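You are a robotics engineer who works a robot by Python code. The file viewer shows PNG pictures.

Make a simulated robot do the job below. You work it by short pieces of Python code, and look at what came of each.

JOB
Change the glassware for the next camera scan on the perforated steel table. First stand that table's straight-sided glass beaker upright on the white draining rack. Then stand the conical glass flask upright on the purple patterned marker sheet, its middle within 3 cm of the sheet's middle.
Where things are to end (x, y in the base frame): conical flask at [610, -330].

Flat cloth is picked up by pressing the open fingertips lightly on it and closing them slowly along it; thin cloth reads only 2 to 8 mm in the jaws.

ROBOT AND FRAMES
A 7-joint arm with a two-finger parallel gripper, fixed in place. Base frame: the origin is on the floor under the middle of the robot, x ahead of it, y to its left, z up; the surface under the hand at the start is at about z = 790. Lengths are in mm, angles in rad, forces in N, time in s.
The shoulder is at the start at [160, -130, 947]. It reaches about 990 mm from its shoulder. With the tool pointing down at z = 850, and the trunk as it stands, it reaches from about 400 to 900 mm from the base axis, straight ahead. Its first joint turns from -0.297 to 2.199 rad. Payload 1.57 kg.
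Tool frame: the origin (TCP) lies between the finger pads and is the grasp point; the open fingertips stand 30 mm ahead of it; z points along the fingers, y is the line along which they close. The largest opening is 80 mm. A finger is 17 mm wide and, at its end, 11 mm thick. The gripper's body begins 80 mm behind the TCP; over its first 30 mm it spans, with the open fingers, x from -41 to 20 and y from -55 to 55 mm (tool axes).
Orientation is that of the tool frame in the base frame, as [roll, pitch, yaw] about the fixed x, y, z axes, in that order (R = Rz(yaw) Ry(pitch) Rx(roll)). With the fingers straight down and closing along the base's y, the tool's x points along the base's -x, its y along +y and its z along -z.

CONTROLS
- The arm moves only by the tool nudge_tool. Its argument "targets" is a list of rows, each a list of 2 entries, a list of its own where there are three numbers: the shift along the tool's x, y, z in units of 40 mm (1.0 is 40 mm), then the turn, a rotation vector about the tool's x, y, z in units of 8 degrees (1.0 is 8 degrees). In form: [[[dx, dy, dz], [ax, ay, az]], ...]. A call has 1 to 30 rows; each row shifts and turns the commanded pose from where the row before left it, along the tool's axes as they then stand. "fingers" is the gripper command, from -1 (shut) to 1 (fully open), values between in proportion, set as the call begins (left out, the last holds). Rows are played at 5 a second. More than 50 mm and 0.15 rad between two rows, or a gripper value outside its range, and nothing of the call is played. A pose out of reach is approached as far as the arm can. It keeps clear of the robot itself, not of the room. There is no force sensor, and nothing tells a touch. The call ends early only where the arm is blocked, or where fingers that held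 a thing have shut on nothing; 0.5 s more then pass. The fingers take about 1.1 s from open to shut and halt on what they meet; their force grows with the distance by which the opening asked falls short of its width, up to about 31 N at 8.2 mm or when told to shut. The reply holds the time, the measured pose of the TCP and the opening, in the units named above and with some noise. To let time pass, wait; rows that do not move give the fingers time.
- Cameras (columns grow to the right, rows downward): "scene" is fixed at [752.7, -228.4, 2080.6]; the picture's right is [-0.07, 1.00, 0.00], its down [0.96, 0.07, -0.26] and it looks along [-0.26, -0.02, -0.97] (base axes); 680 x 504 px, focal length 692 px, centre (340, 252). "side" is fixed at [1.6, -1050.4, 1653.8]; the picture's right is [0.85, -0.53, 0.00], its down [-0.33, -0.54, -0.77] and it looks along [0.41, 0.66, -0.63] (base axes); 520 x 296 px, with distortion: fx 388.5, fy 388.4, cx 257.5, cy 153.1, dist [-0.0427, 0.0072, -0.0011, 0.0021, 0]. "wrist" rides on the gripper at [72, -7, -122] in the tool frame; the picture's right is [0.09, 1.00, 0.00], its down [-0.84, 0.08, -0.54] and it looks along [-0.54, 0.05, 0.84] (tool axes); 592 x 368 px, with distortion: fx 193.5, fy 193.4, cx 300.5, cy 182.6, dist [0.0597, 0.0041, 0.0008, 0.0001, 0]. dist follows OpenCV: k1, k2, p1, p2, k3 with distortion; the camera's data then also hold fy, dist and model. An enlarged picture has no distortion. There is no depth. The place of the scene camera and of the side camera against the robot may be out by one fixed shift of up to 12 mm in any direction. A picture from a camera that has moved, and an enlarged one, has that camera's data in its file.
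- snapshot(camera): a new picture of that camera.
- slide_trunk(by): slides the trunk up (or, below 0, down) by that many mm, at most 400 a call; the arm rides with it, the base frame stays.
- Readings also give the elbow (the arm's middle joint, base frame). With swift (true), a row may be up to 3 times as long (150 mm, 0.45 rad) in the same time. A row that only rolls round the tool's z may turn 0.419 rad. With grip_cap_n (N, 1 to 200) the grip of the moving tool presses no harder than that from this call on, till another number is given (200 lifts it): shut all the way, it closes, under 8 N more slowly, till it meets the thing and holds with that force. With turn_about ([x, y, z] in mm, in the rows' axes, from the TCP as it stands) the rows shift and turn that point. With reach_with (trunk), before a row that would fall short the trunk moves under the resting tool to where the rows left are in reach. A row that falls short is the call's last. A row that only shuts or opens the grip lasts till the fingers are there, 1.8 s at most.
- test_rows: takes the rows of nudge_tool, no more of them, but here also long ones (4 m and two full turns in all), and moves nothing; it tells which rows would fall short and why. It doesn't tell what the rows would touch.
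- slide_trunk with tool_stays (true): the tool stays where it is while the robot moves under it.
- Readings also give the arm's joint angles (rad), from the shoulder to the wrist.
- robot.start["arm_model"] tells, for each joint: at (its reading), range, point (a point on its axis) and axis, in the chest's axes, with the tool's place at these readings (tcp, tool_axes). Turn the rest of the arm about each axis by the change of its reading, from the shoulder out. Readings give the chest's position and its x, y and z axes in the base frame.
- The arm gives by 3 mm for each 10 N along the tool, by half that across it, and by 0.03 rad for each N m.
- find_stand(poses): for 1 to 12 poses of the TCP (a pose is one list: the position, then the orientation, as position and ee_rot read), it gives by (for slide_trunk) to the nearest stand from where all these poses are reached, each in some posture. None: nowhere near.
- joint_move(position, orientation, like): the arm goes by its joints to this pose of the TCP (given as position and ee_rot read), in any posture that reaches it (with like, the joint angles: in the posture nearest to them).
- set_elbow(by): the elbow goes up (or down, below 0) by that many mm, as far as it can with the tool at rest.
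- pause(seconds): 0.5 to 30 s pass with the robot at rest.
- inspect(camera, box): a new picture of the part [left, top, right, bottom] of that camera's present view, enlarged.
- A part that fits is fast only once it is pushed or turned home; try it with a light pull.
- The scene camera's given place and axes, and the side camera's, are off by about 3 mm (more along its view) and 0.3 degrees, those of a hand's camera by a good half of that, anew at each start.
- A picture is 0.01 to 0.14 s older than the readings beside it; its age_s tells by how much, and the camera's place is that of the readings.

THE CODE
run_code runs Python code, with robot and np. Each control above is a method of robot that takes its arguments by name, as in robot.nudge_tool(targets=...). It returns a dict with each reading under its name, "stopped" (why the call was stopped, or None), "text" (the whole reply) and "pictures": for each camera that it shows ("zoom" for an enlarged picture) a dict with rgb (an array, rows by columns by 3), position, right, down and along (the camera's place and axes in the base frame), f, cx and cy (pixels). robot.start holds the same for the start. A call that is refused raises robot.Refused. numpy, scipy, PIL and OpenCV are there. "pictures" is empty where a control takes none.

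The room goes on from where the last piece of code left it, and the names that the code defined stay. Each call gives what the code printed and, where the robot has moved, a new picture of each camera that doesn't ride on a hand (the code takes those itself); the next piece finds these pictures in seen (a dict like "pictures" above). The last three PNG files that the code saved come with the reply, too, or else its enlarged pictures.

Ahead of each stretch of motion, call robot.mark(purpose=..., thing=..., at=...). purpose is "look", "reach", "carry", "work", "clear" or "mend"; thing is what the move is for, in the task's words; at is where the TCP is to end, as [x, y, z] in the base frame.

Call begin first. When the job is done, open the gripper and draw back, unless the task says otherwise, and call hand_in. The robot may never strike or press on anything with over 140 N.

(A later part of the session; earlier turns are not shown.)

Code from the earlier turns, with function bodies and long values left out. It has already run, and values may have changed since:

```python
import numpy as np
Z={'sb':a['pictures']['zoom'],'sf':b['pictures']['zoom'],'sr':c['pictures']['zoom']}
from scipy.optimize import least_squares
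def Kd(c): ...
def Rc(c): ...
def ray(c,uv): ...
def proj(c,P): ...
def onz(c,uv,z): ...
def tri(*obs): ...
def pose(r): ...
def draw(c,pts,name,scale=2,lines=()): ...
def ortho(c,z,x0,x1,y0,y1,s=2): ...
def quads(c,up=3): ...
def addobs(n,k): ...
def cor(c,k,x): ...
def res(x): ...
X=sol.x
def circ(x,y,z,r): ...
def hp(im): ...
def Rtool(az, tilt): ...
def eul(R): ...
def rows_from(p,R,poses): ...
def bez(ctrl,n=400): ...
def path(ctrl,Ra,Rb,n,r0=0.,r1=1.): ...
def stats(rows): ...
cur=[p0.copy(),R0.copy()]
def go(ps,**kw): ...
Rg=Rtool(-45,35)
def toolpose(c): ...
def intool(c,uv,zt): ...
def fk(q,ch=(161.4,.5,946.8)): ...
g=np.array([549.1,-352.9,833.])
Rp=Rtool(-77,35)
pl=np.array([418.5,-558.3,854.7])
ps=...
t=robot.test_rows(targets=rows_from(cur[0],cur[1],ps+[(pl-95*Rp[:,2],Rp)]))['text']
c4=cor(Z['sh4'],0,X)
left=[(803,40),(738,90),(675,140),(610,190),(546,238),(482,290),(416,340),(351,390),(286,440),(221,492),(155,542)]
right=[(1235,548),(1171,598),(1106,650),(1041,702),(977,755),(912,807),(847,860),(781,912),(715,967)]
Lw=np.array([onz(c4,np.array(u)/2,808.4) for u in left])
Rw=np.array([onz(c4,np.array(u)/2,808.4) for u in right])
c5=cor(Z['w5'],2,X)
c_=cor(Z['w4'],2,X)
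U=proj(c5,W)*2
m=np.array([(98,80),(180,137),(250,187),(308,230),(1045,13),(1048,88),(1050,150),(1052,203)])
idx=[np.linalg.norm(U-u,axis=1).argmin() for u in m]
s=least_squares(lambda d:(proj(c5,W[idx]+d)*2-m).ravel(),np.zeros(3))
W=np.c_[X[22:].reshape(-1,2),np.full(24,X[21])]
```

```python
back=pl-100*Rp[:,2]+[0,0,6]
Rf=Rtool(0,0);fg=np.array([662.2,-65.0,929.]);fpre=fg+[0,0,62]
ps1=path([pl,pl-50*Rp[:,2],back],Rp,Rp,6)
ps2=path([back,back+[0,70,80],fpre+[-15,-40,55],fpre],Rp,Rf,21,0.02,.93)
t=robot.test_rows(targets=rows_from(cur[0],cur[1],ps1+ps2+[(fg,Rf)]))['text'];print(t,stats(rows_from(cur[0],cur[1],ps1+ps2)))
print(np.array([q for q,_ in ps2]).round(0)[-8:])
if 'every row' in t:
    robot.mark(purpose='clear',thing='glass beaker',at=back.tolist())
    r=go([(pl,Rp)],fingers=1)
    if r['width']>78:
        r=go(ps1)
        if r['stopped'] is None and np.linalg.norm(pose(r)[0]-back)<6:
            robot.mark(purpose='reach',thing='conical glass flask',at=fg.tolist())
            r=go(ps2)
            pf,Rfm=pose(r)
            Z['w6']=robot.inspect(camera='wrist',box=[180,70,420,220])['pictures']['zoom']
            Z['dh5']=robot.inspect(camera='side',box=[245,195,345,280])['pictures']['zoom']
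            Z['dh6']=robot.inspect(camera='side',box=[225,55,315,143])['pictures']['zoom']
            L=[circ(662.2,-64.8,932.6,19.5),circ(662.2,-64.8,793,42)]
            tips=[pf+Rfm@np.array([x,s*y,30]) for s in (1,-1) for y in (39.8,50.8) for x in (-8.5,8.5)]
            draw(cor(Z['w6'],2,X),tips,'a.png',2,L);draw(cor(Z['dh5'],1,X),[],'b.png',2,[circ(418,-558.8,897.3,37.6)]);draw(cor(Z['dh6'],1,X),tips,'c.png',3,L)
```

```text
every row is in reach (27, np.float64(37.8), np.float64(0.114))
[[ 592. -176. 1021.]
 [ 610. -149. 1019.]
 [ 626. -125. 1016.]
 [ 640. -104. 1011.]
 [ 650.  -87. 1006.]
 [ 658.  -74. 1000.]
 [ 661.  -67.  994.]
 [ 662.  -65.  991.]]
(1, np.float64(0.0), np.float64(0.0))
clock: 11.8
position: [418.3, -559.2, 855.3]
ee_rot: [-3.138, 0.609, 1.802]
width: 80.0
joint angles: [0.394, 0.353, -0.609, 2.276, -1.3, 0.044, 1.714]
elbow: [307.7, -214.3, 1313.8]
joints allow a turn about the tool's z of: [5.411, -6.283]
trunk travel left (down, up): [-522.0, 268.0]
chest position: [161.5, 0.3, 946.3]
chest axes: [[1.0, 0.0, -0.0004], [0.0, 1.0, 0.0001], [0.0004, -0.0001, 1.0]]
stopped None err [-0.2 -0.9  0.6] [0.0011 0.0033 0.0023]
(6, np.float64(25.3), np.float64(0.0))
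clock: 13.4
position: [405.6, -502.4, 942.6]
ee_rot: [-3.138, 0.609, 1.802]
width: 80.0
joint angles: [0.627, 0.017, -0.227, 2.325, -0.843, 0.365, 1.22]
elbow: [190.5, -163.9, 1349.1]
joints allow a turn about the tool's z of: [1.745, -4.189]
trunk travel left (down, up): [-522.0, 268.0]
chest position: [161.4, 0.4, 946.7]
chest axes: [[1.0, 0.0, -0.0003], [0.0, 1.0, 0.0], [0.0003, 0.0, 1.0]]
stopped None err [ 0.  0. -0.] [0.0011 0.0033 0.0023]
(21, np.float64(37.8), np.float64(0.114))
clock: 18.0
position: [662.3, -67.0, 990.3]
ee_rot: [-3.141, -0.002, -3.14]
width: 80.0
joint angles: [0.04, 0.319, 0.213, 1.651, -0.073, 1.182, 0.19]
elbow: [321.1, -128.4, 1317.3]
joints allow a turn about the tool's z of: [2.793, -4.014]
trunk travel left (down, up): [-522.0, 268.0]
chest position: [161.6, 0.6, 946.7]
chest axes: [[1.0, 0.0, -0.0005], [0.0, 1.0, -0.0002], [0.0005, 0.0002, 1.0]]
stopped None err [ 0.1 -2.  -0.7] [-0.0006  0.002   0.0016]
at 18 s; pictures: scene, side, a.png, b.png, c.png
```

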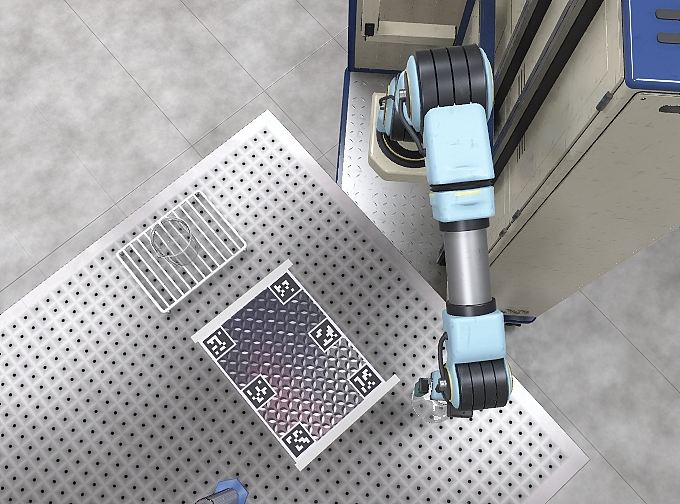

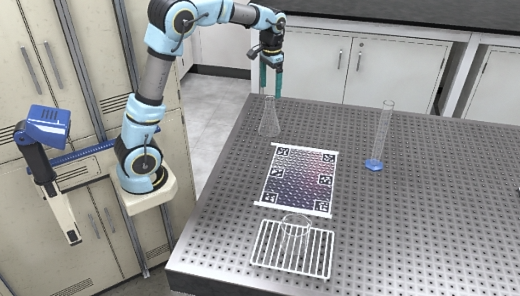

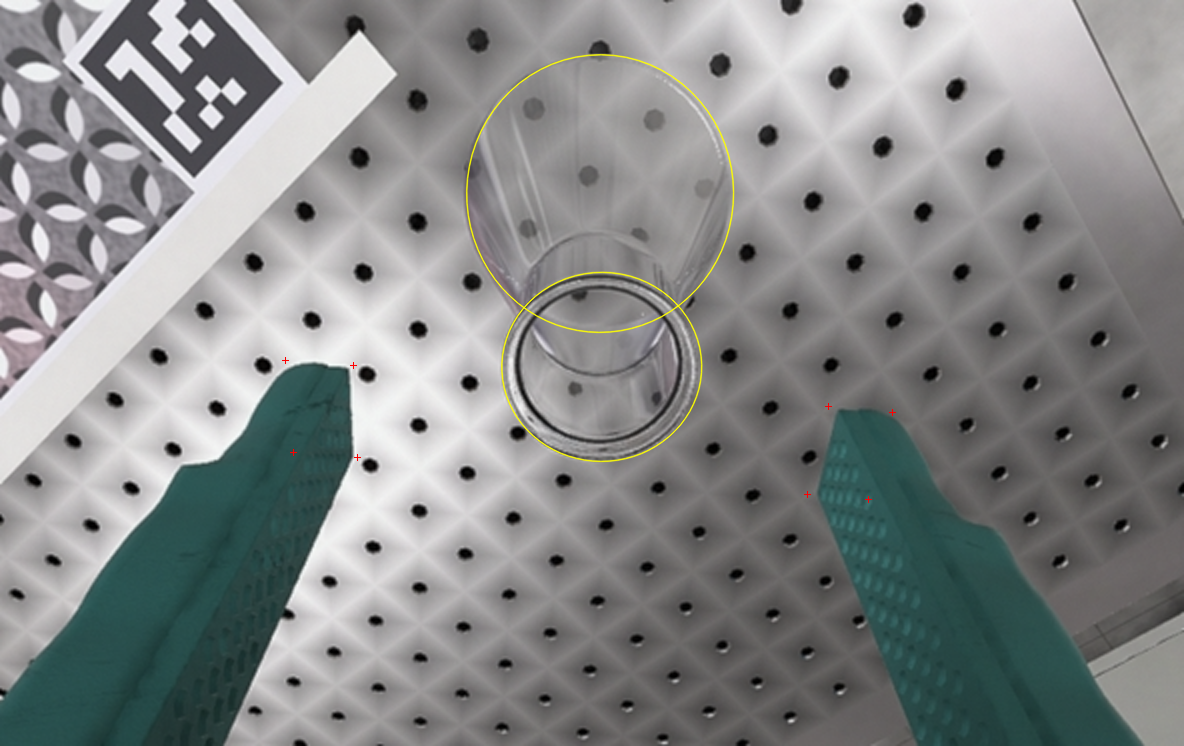

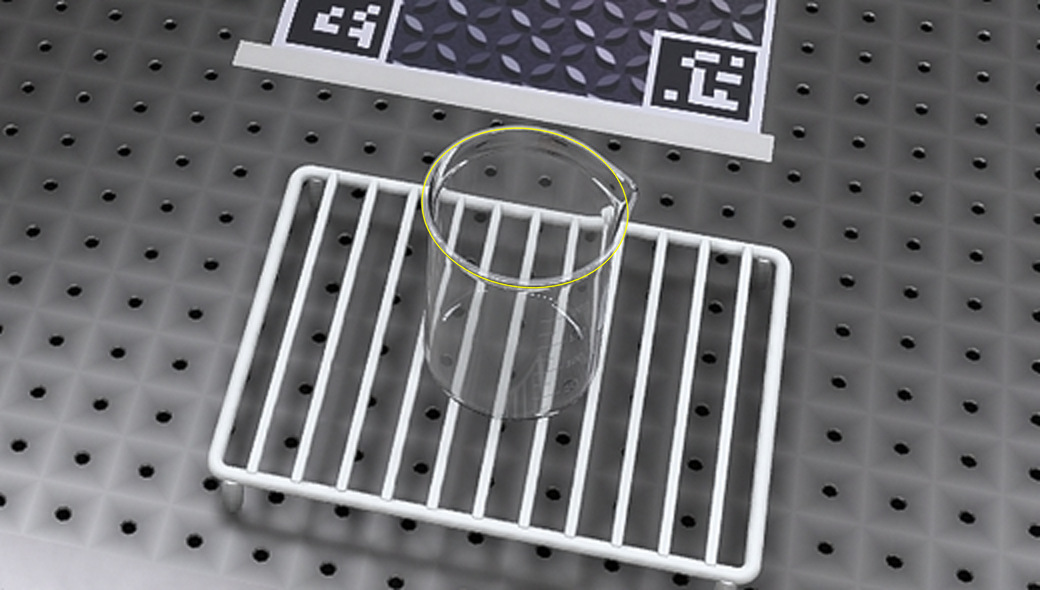

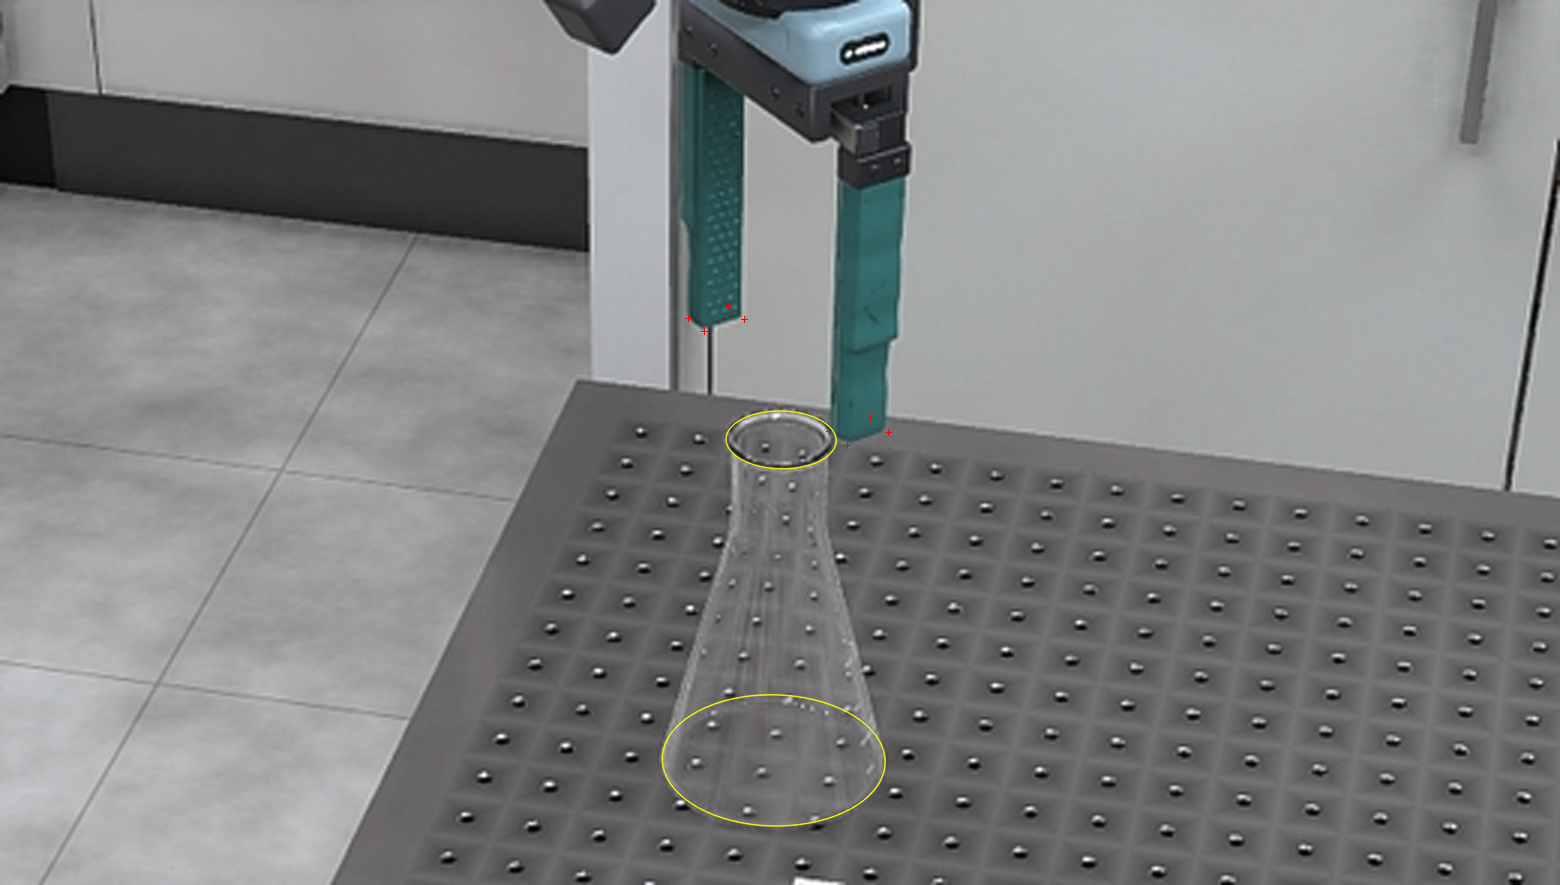

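```python
fg=np.array([662.2,-64.8,928.5])
robot.mark(purpose='reach',thing='conical glass flask',at=fg.tolist())
r=go(path([cur[0],fg],Rf,Rf,5),fingers=0.5)
if r['stopped'] is None and np.linalg.norm(pose(r)[0]-fg)<3.5:
    r=go([(fg,Rf)],fingers=-1,grip_cap_n=18)
pfg,_=pose(r)
Z['w7']=robot.inspect(camera='wrist',box=[180,90,420,240])['pictures']['zoom']
Z['dh7']=robot.inspect(camera='side',box=[225,55,315,143])['pictures']['zoom']
draw(cor(Z['w7'],2,X),[],'a.png',2,L);draw(cor(Z['dh7'],1,X),[],'c.png',3,L)
```

```text
(5, np.float64(18.5), np.float64(0.0))
clock: 19.4
position: [662.3, -65.5, 929.2]
ee_rot: [-3.141, 0.0, -3.14]
width: 62.0
joint angles: [0.033, 0.375, 0.208, 1.754, -0.091, 1.023, 0.206]
elbow: [345.3, -128.9, 1308.3]
joints allow a turn about the tool's z of: [2.793, -4.014]
trunk travel left (down, up): [-522.0, 268.0]
chest position: [161.6, 0.6, 946.7]
chest axes: [[1.0, 0.0, -0.0005], [0.0, 1.0, -0.0002], [0.0005, 0.0002, 1.0]]
stopped None err [ 0.1 -0.7  0.7] [-0.0006 -0.      0.0016]
(1, np.float64(0.0), np.float64(0.0))
clock: 21.9
position: [662.5, -64.4, 929.5]
ee_rot: [3.14, 0.0, -3.139]
width: 0.0
joint angles: [0.037, 0.374, 0.209, 1.756, -0.087, 1.021, 0.202]
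elbow: [342.8, -129.3, 1305.5]
joints allow a turn about the tool's z of: [2.793, -4.014]
trunk travel left (down, up): [-522.0, 268.0]
chest position: [161.6, 0.6, 946.7]
chest axes: [[1.0, 0.0, -0.0005], [0.0, 1.0, -0.0002], [0.0005, 0.0002, 1.0]]
stopped None err [0.3 0.4 1. ] [0.0016 0.     0.0026]
at 22 s; pictures: scene, side, a.png, c.png
```

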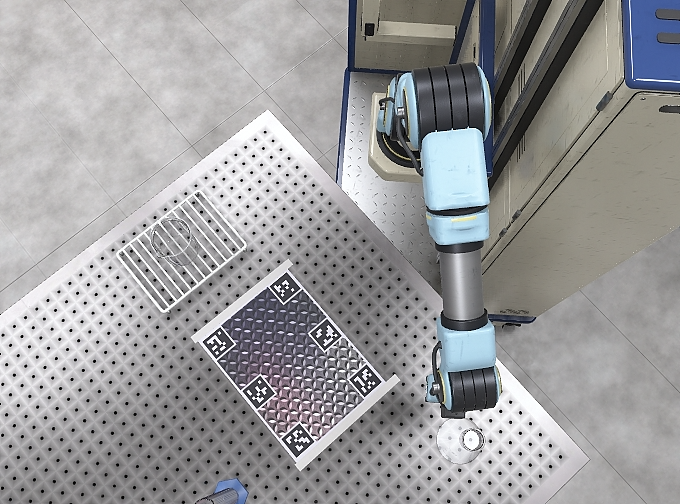

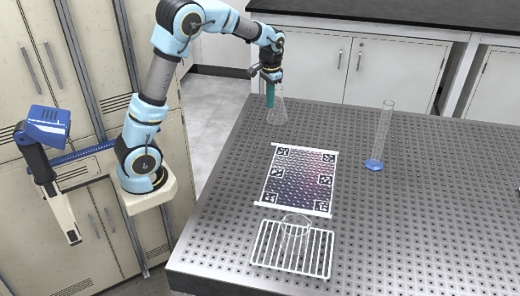

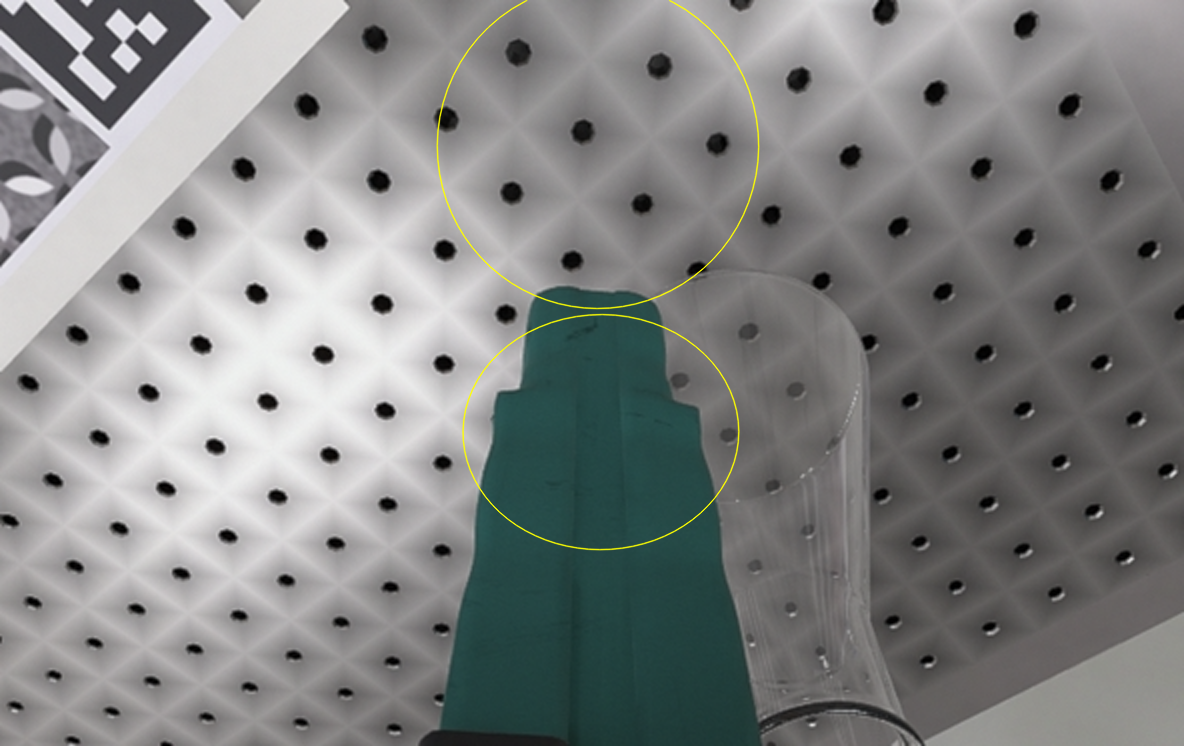

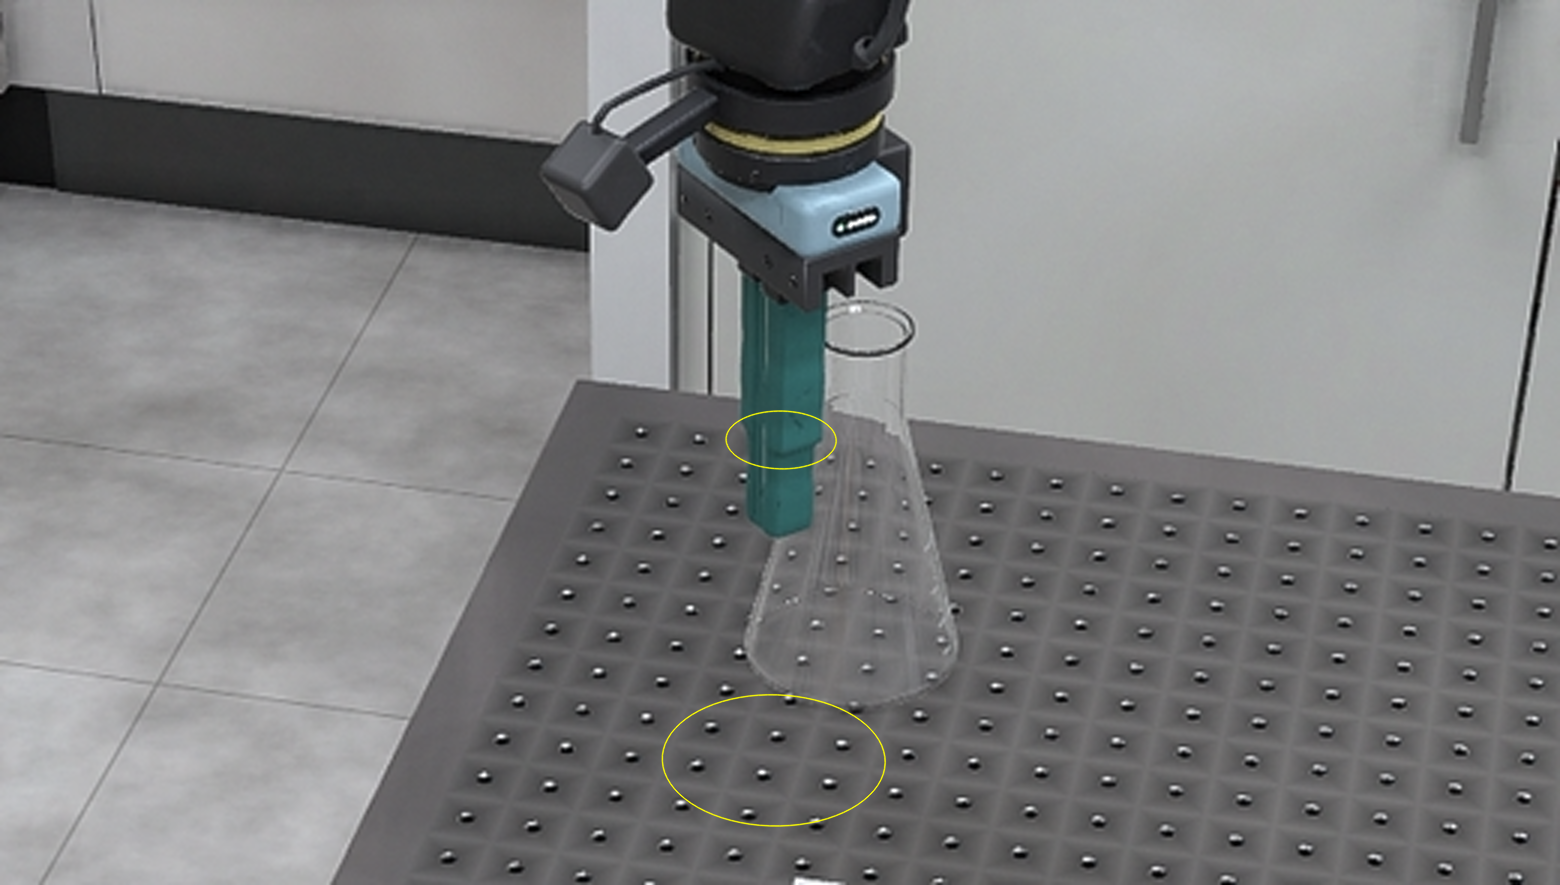

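```python
Z['sf2']=robot.inspect(camera='scene',box=[415,390,505,480])['pictures']['zoom']
Z['df2']=robot.inspect(camera='side',box=[250,80,305,130])['pictures']['zoom']
Z['w8']=robot.inspect(camera='wrist',box=[260,130,420,265])['pictures']['zoom']
draw(Z['sf2'],[],'a.png',2);draw(Z['df2'],[],'b.png',3);draw(Z['w8'],[],'c.png',2)
```

```text
at 22 s; pictures: a.png, b.png, c.png
```

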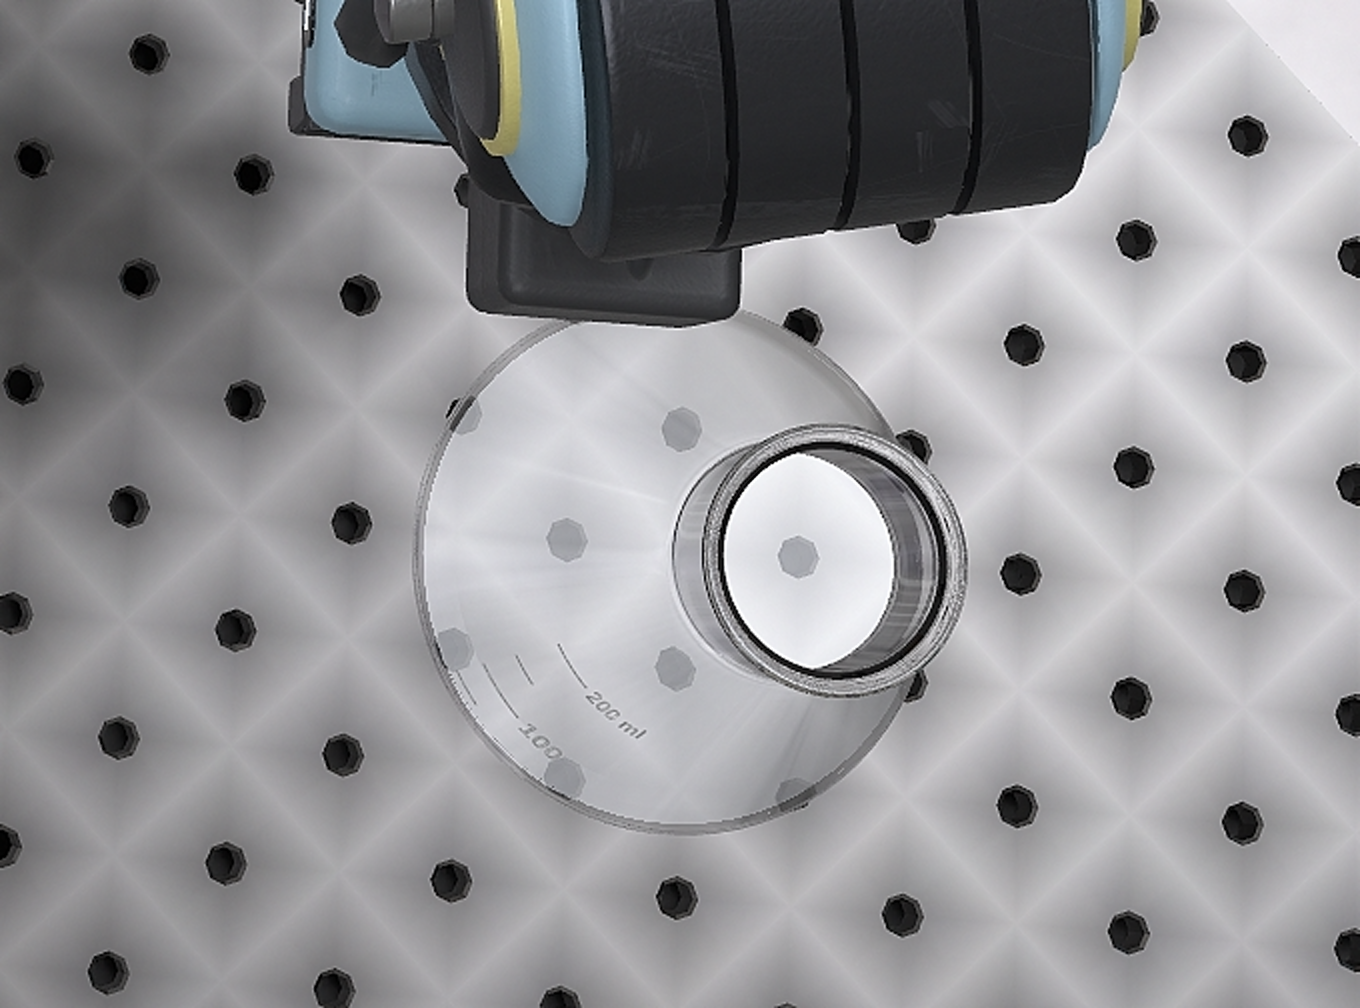

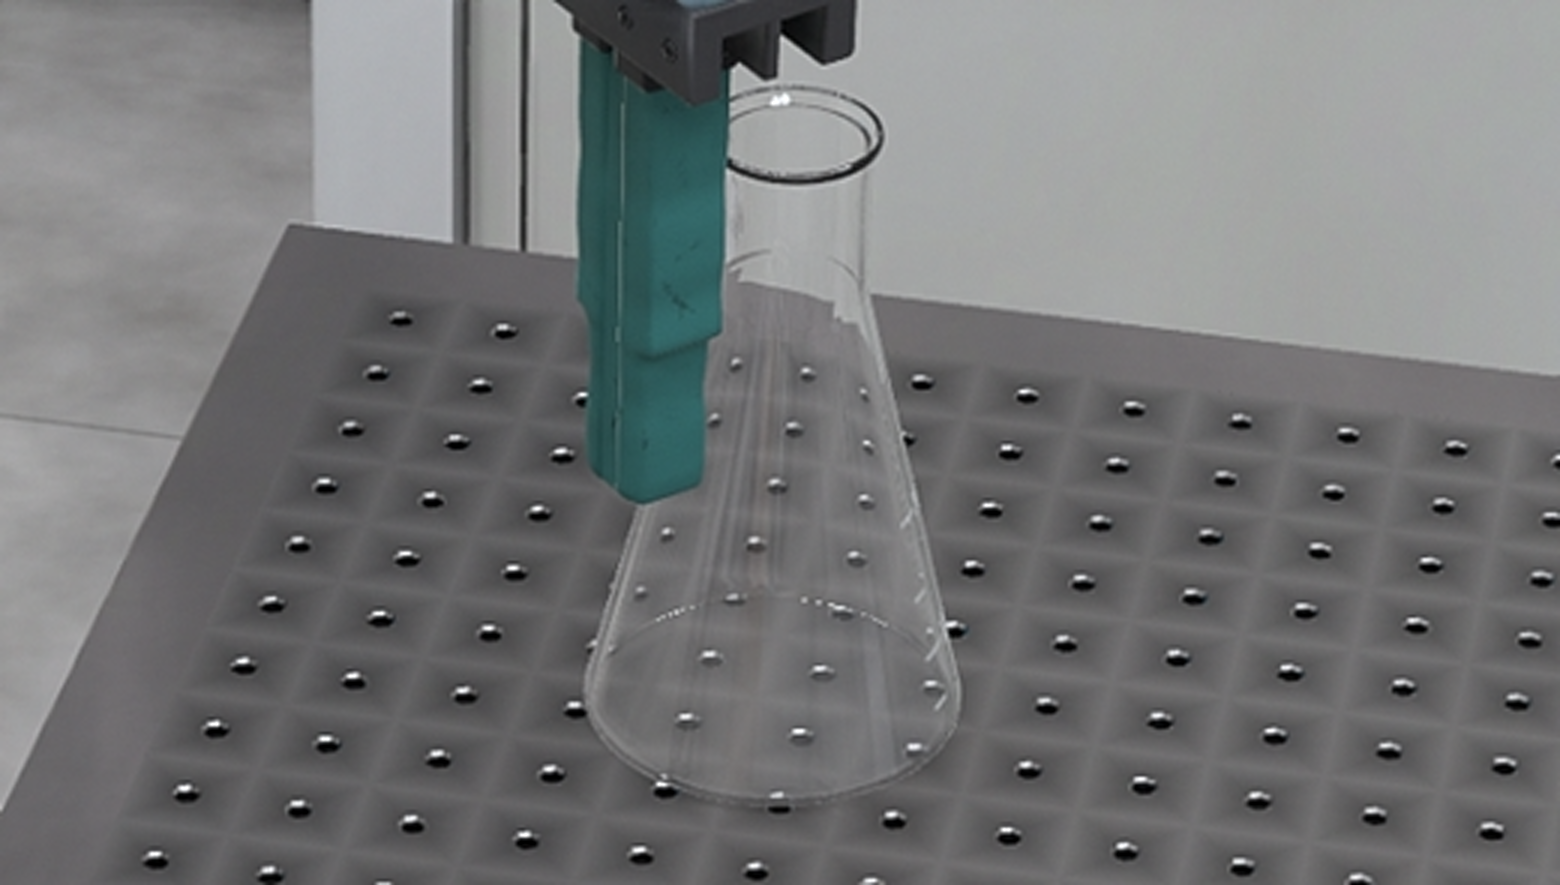

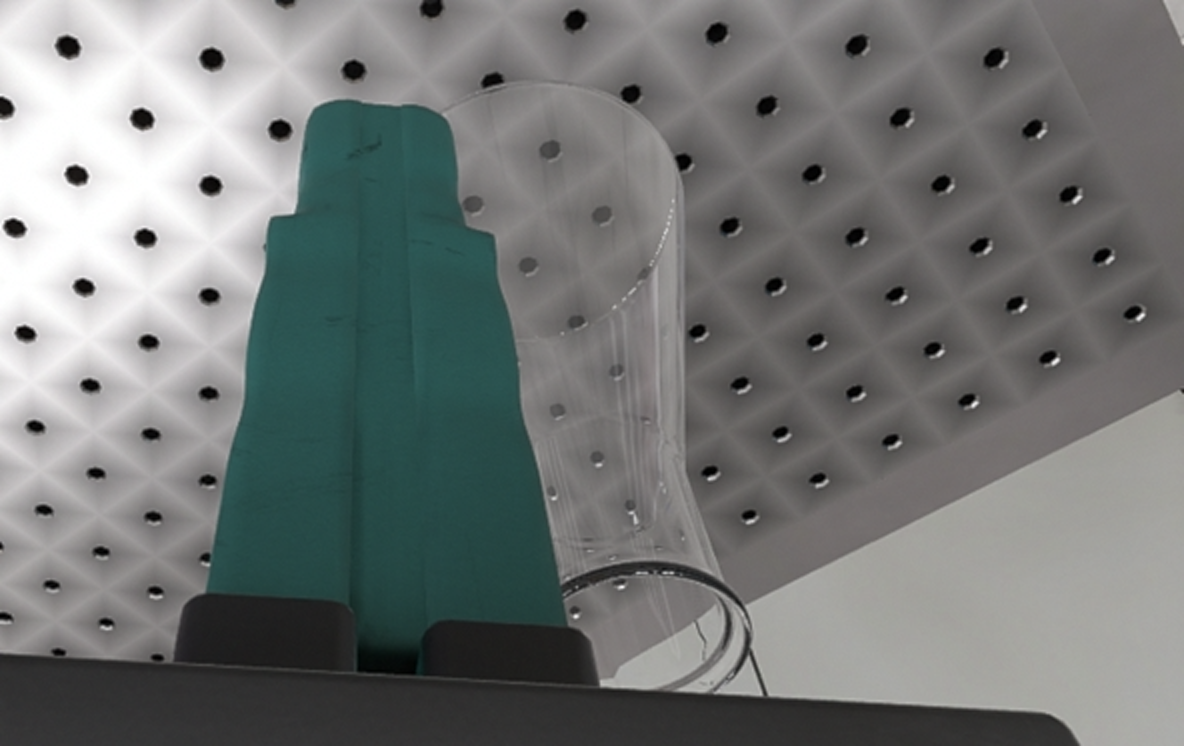

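```python
rim,e=tri((cor(Z['sf2'],0,X),(835/2,561/2)),(cor(Z['df2'],1,X),(796/3,135/3)));print('rim',rim,e)
print('base',tri((cor(Z['sf2'],0,X),(676/2,567/2)),(cor(Z['df2'],1,X),(773/3,697/3))), 'moved',rim[:2]-[662,-64.8])
fg=np.array([rim[0],rim[1],929.5])
a_=cur[0].copy()
ps=path([a_,[a_[0],fg[1],929],[a_[0]+10,fg[1],929.5],fg],Rf,Rf,12)
print(np.array([q for q,_ in ps]).round(0))
t=robot.test_rows(targets=rows_from(cur[0],cur[1],ps))['text'];print(t)
if 'every row' in t and abs(rim[2]-932.6)<3:
    robot.mark(purpose='mend',thing='conical glass flask',at=fg.tolist())
    r=go(ps,fingers=1)
    pf,Rfm=pose(r)
    L=[circ(fg[0],fg[1],932.6,19.5),circ(fg[0],fg[1],793,42)]
    tips=[pf+Rfm@np.array([x,s*y,30]) for s in (1,-1) for y in (39.8,50.8) for x in (-8.5,8.5)]+[pf+Rfm@np.array([0,s*40,-3]) for s in (1,-1)]
    Z['w9']=robot.inspect(camera='wrist',box=[180,90,420,240])['pictures']['zoom']
    Z['dh9']=robot.inspect(camera='side',box=[245,65,310,130])['pictures']['zoom']
    draw(cor(Z['w9'],2,X),tips,'a.png',2,L);draw(cor(Z['dh9'],1,X),tips,'c.png',3,L)
```

```text
rim [731.  -16.6 932.4] [0.3, 0.3]
base (array([731.6, -15.3, 789.1]), [0.2, 0.2]) moved [69.  48.2]
[[662. -63. 929.]
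 [662. -57. 929.]
 [663. -49. 929.]
 [664. -38. 929.]
 [669. -27. 929.]
 [680. -20. 929.]
 [692. -18. 929.]
 [704. -17. 929.]
 [715. -17. 929.]
 [723. -17. 929.]
 [729. -17. 929.]
 [731. -17. 930.]]
every row is in reach
(12, np.float64(12.8), np.float64(0.0))
clock: 24.7
position: [731.3, -17.2, 930.9]
ee_rot: [-3.142, -0.002, -3.139]
width: 79.7
joint angles: [-0.051, 0.552, 0.213, 1.464, -0.122, 1.14, 0.283]
elbow: [401.9, -107.4, 1270.1]
joints allow a turn about the tool's z of: [2.793, -3.84]
trunk travel left (down, up): [-522.0, 268.0]
chest position: [161.7, 0.7, 946.7]
chest axes: [[1.0, 0.0, -0.0006], [0.0, 1.0, -0.0003], [0.0006, 0.0003, 1.0]]
stopped None err [ 0.3 -0.6  1.4] [0.0004 0.002  0.0026]
at 25 s; pictures: scene, side, a.png, c.png
```

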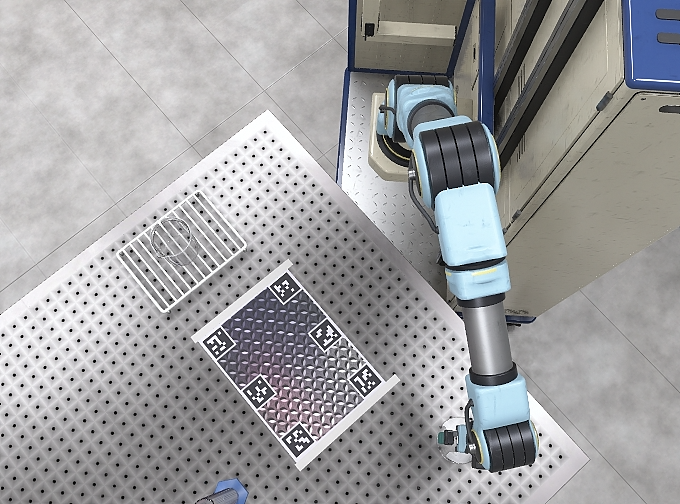

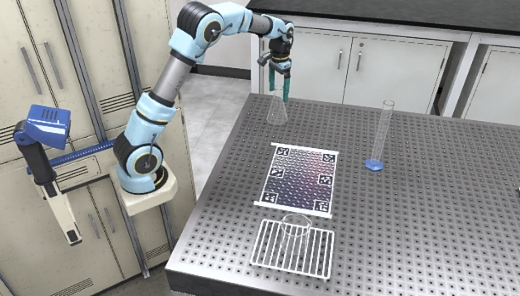

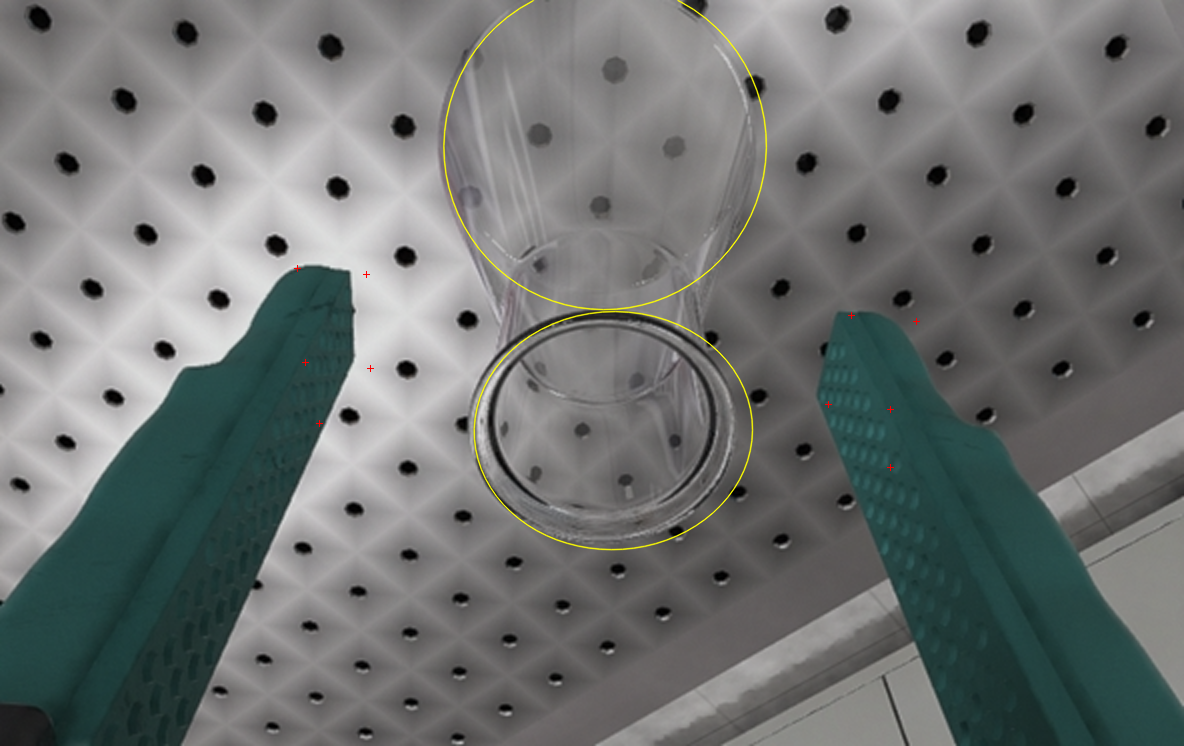

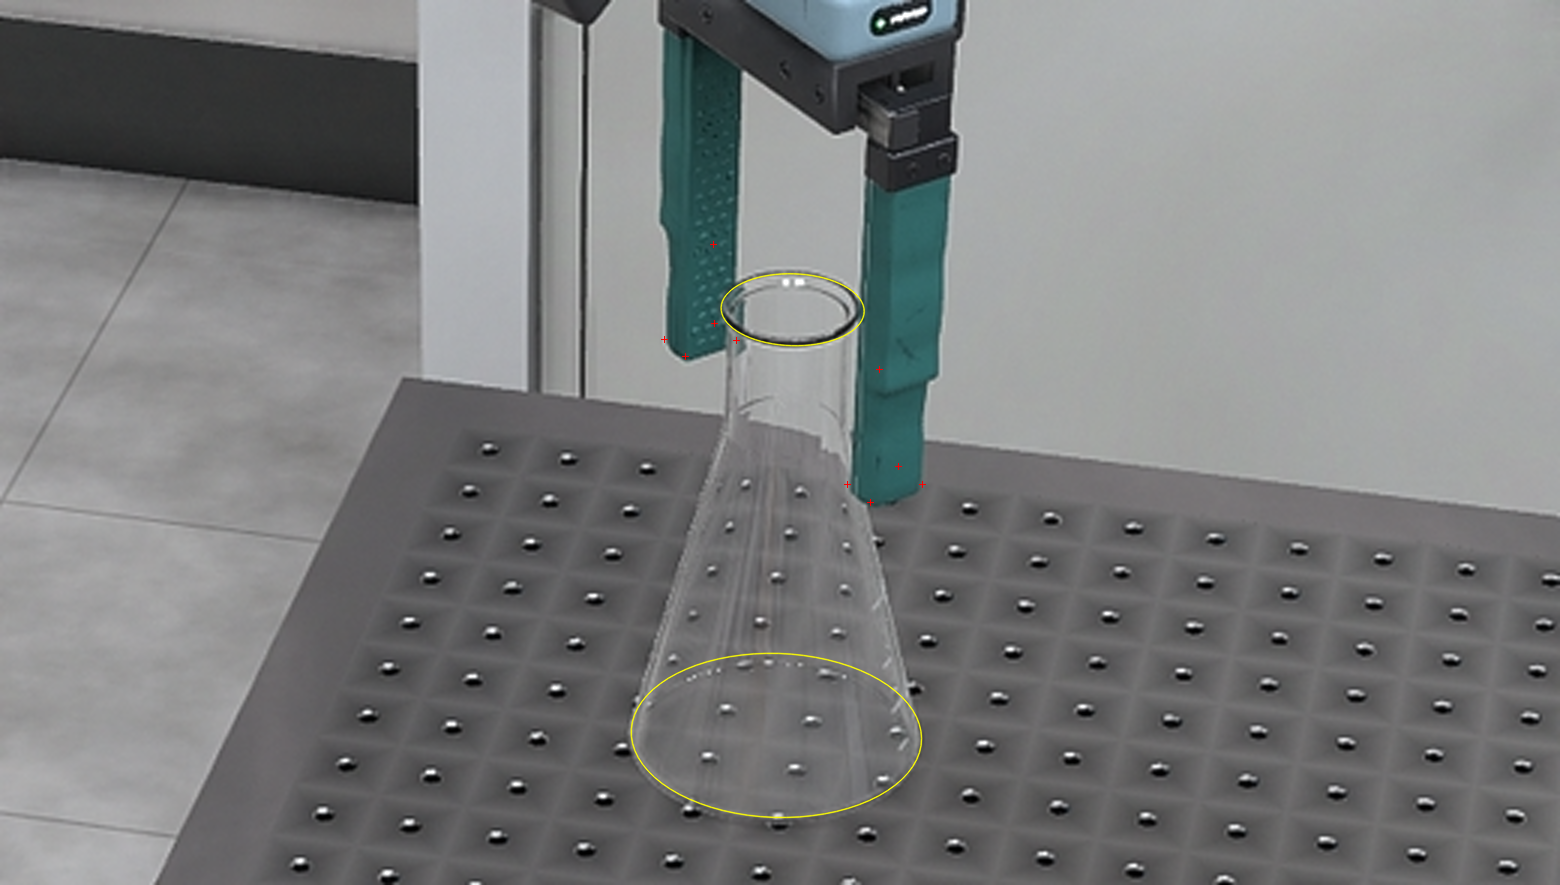

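```python
robot.mark(purpose='mend',thing='conical glass flask',at=fg.tolist())
r=go([(fg,Rf)],fingers=28/40-1,grip_cap_n=15)
pfg,_=pose(r)
Z['w10']=robot.inspect(camera='wrist',box=[180,80,420,230])['pictures']['zoom']
Z['dh10']=robot.inspect(camera='side',box=[245,65,310,130])['pictures']['zoom']
draw(cor(Z['w10'],2,X),[],'a.png',2);draw(cor(Z['dh10'],1,X),[],'c.png',3,L)
```

```text
(1, np.float64(0.0), np.float64(0.0))
clock: 27.1
position: [731.3, -17.4, 930.8]
ee_rot: [-3.14, 0.0, -3.141]
width: 36.8
joint angles: [-0.052, 0.552, 0.213, 1.466, -0.124, 1.138, 0.286]
elbow: [401.9, -107.4, 1270.1]
joints allow a turn about the tool's z of: [2.793, -3.84]
trunk travel left (down, up): [-522.0, 268.0]
chest position: [161.7, 0.7, 946.7]
chest axes: [[1.0, 0.0, -0.0006], [0.0, 1.0, -0.0003], [0.0006, 0.0003, 1.0]]
stopped None err [ 0.3 -0.8  1.3] [-0.0016 -0.      0.0006]
at 27 s; pictures: scene, side, a.png, c.png
```

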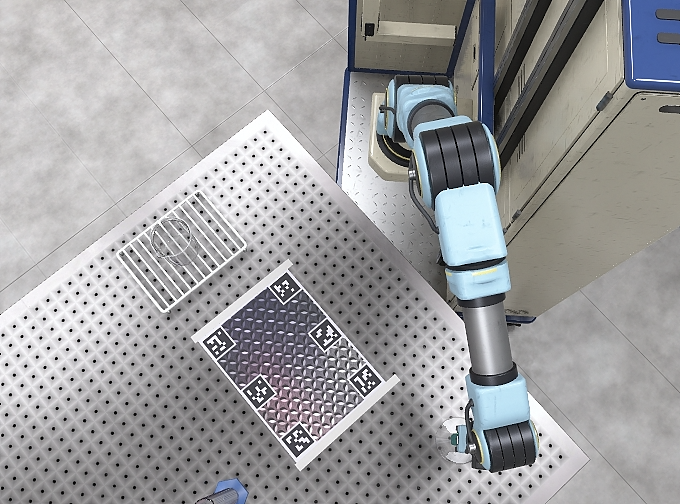

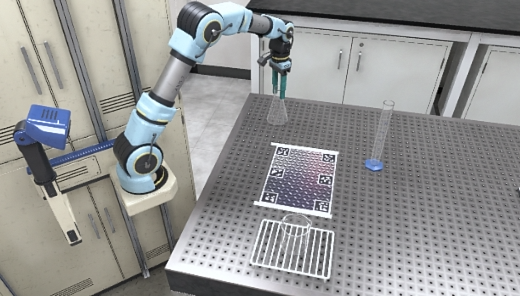

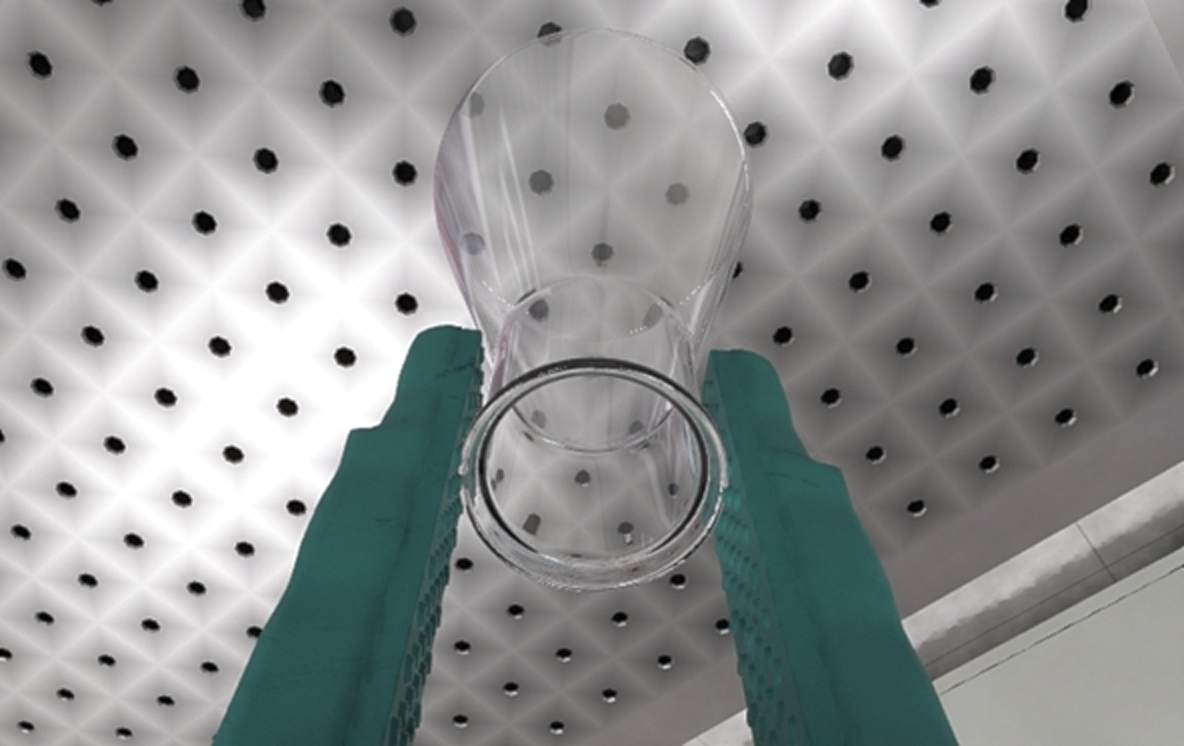

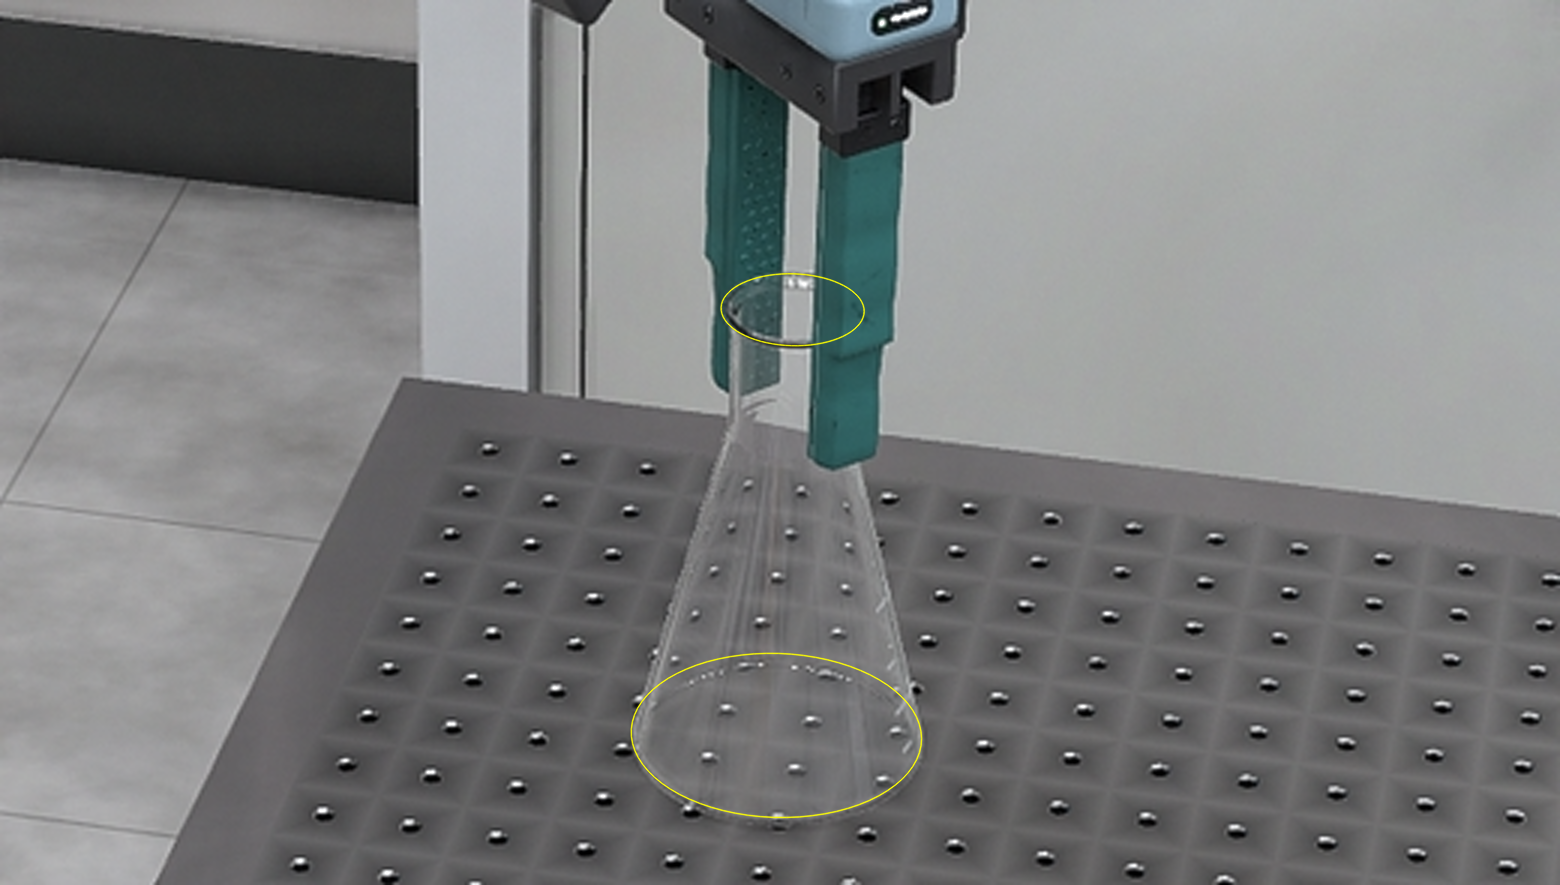

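```python
fp=np.array([612.3,-330.6,929.7])
ps=path([fg,fg+[0,0,60],fp+[0,0,45],fp+[0,0,35],fp+[0,0,4]],Rf,Rf,19)[:-1]+[(fp+[0,0,3.2],Rf),(fp+[0,0,1.2],Rf),(fp,Rf)]
print(np.array([q for q,_ in ps]).round(0))
t=robot.test_rows(targets=rows_from(cur[0],cur[1],ps))['text'];print(t)
if 'every row' in t:
    robot.mark(purpose='carry',thing='conical glass flask',at=fp.tolist())
    r=go(ps)
    L=[circ(612.5,-331.3,932.9,19.5),circ(612.5,-331.3,793,42)]
    Z['w11']=robot.inspect(camera='wrist',box=[180,80,420,230])['pictures']['zoom']
    Z['dh11']=robot.inspect(camera='side',box=[260,115,340,195])['pictures']['zoom']
    draw(cor(Z['w11'],2,X),[],'a.png',2);draw(cor(Z['dh11'],1,X),[],'c.png',3,L)
```

```text
[[ 731.  -17.  932.]
 [ 730.  -20.  940.]
 [ 726.  -30.  948.]
 [ 720.  -45.  954.]
 [ 713.  -64.  960.]
 [ 705.  -86.  964.]
 [ 696. -110.  967.]
 [ 686. -135.  970.]
 [ 676. -162.  971.]
 [ 666. -189.  971.]
 [ 656. -216.  971.]
 [ 646. -241.  970.]
 [ 637. -265.  968.]
 [ 629. -287.  965.]
 [ 621. -306.  961.]
 [ 616. -321.  955.]
 [ 613. -329.  945.]
 [ 612. -331.  937.]
 [ 612. -331.  933.]
 [ 612. -331.  931.]
 [ 612. -331.  930.]]
every row is in reach
(21, np.float64(28.8), np.float64(0.0))
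clock: 31.7
position: [612.8, -331.6, 929.1]
ee_rot: [-3.139, 0.0, -3.141]
width: 36.6
joint angles: [0.49, 0.344, 0.091, 1.791, -0.04, 1.007, -0.386]
elbow: [314.9, -210.8, 1314.3]
joints allow a turn about the tool's z of: [3.665, -3.491]
trunk travel left (down, up): [-522.0, 268.0]
chest position: [161.6, 0.3, 946.7]
chest axes: [[1.0, 0.0, -0.0005], [0.0, 1.0, 0.0], [0.0005, 0.0, 1.0]]
stopped None err [ 0.5 -1.  -0.6] [-0.0026 -0.      0.0006]
at 32 s; pictures: scene, side, a.png, c.png
```

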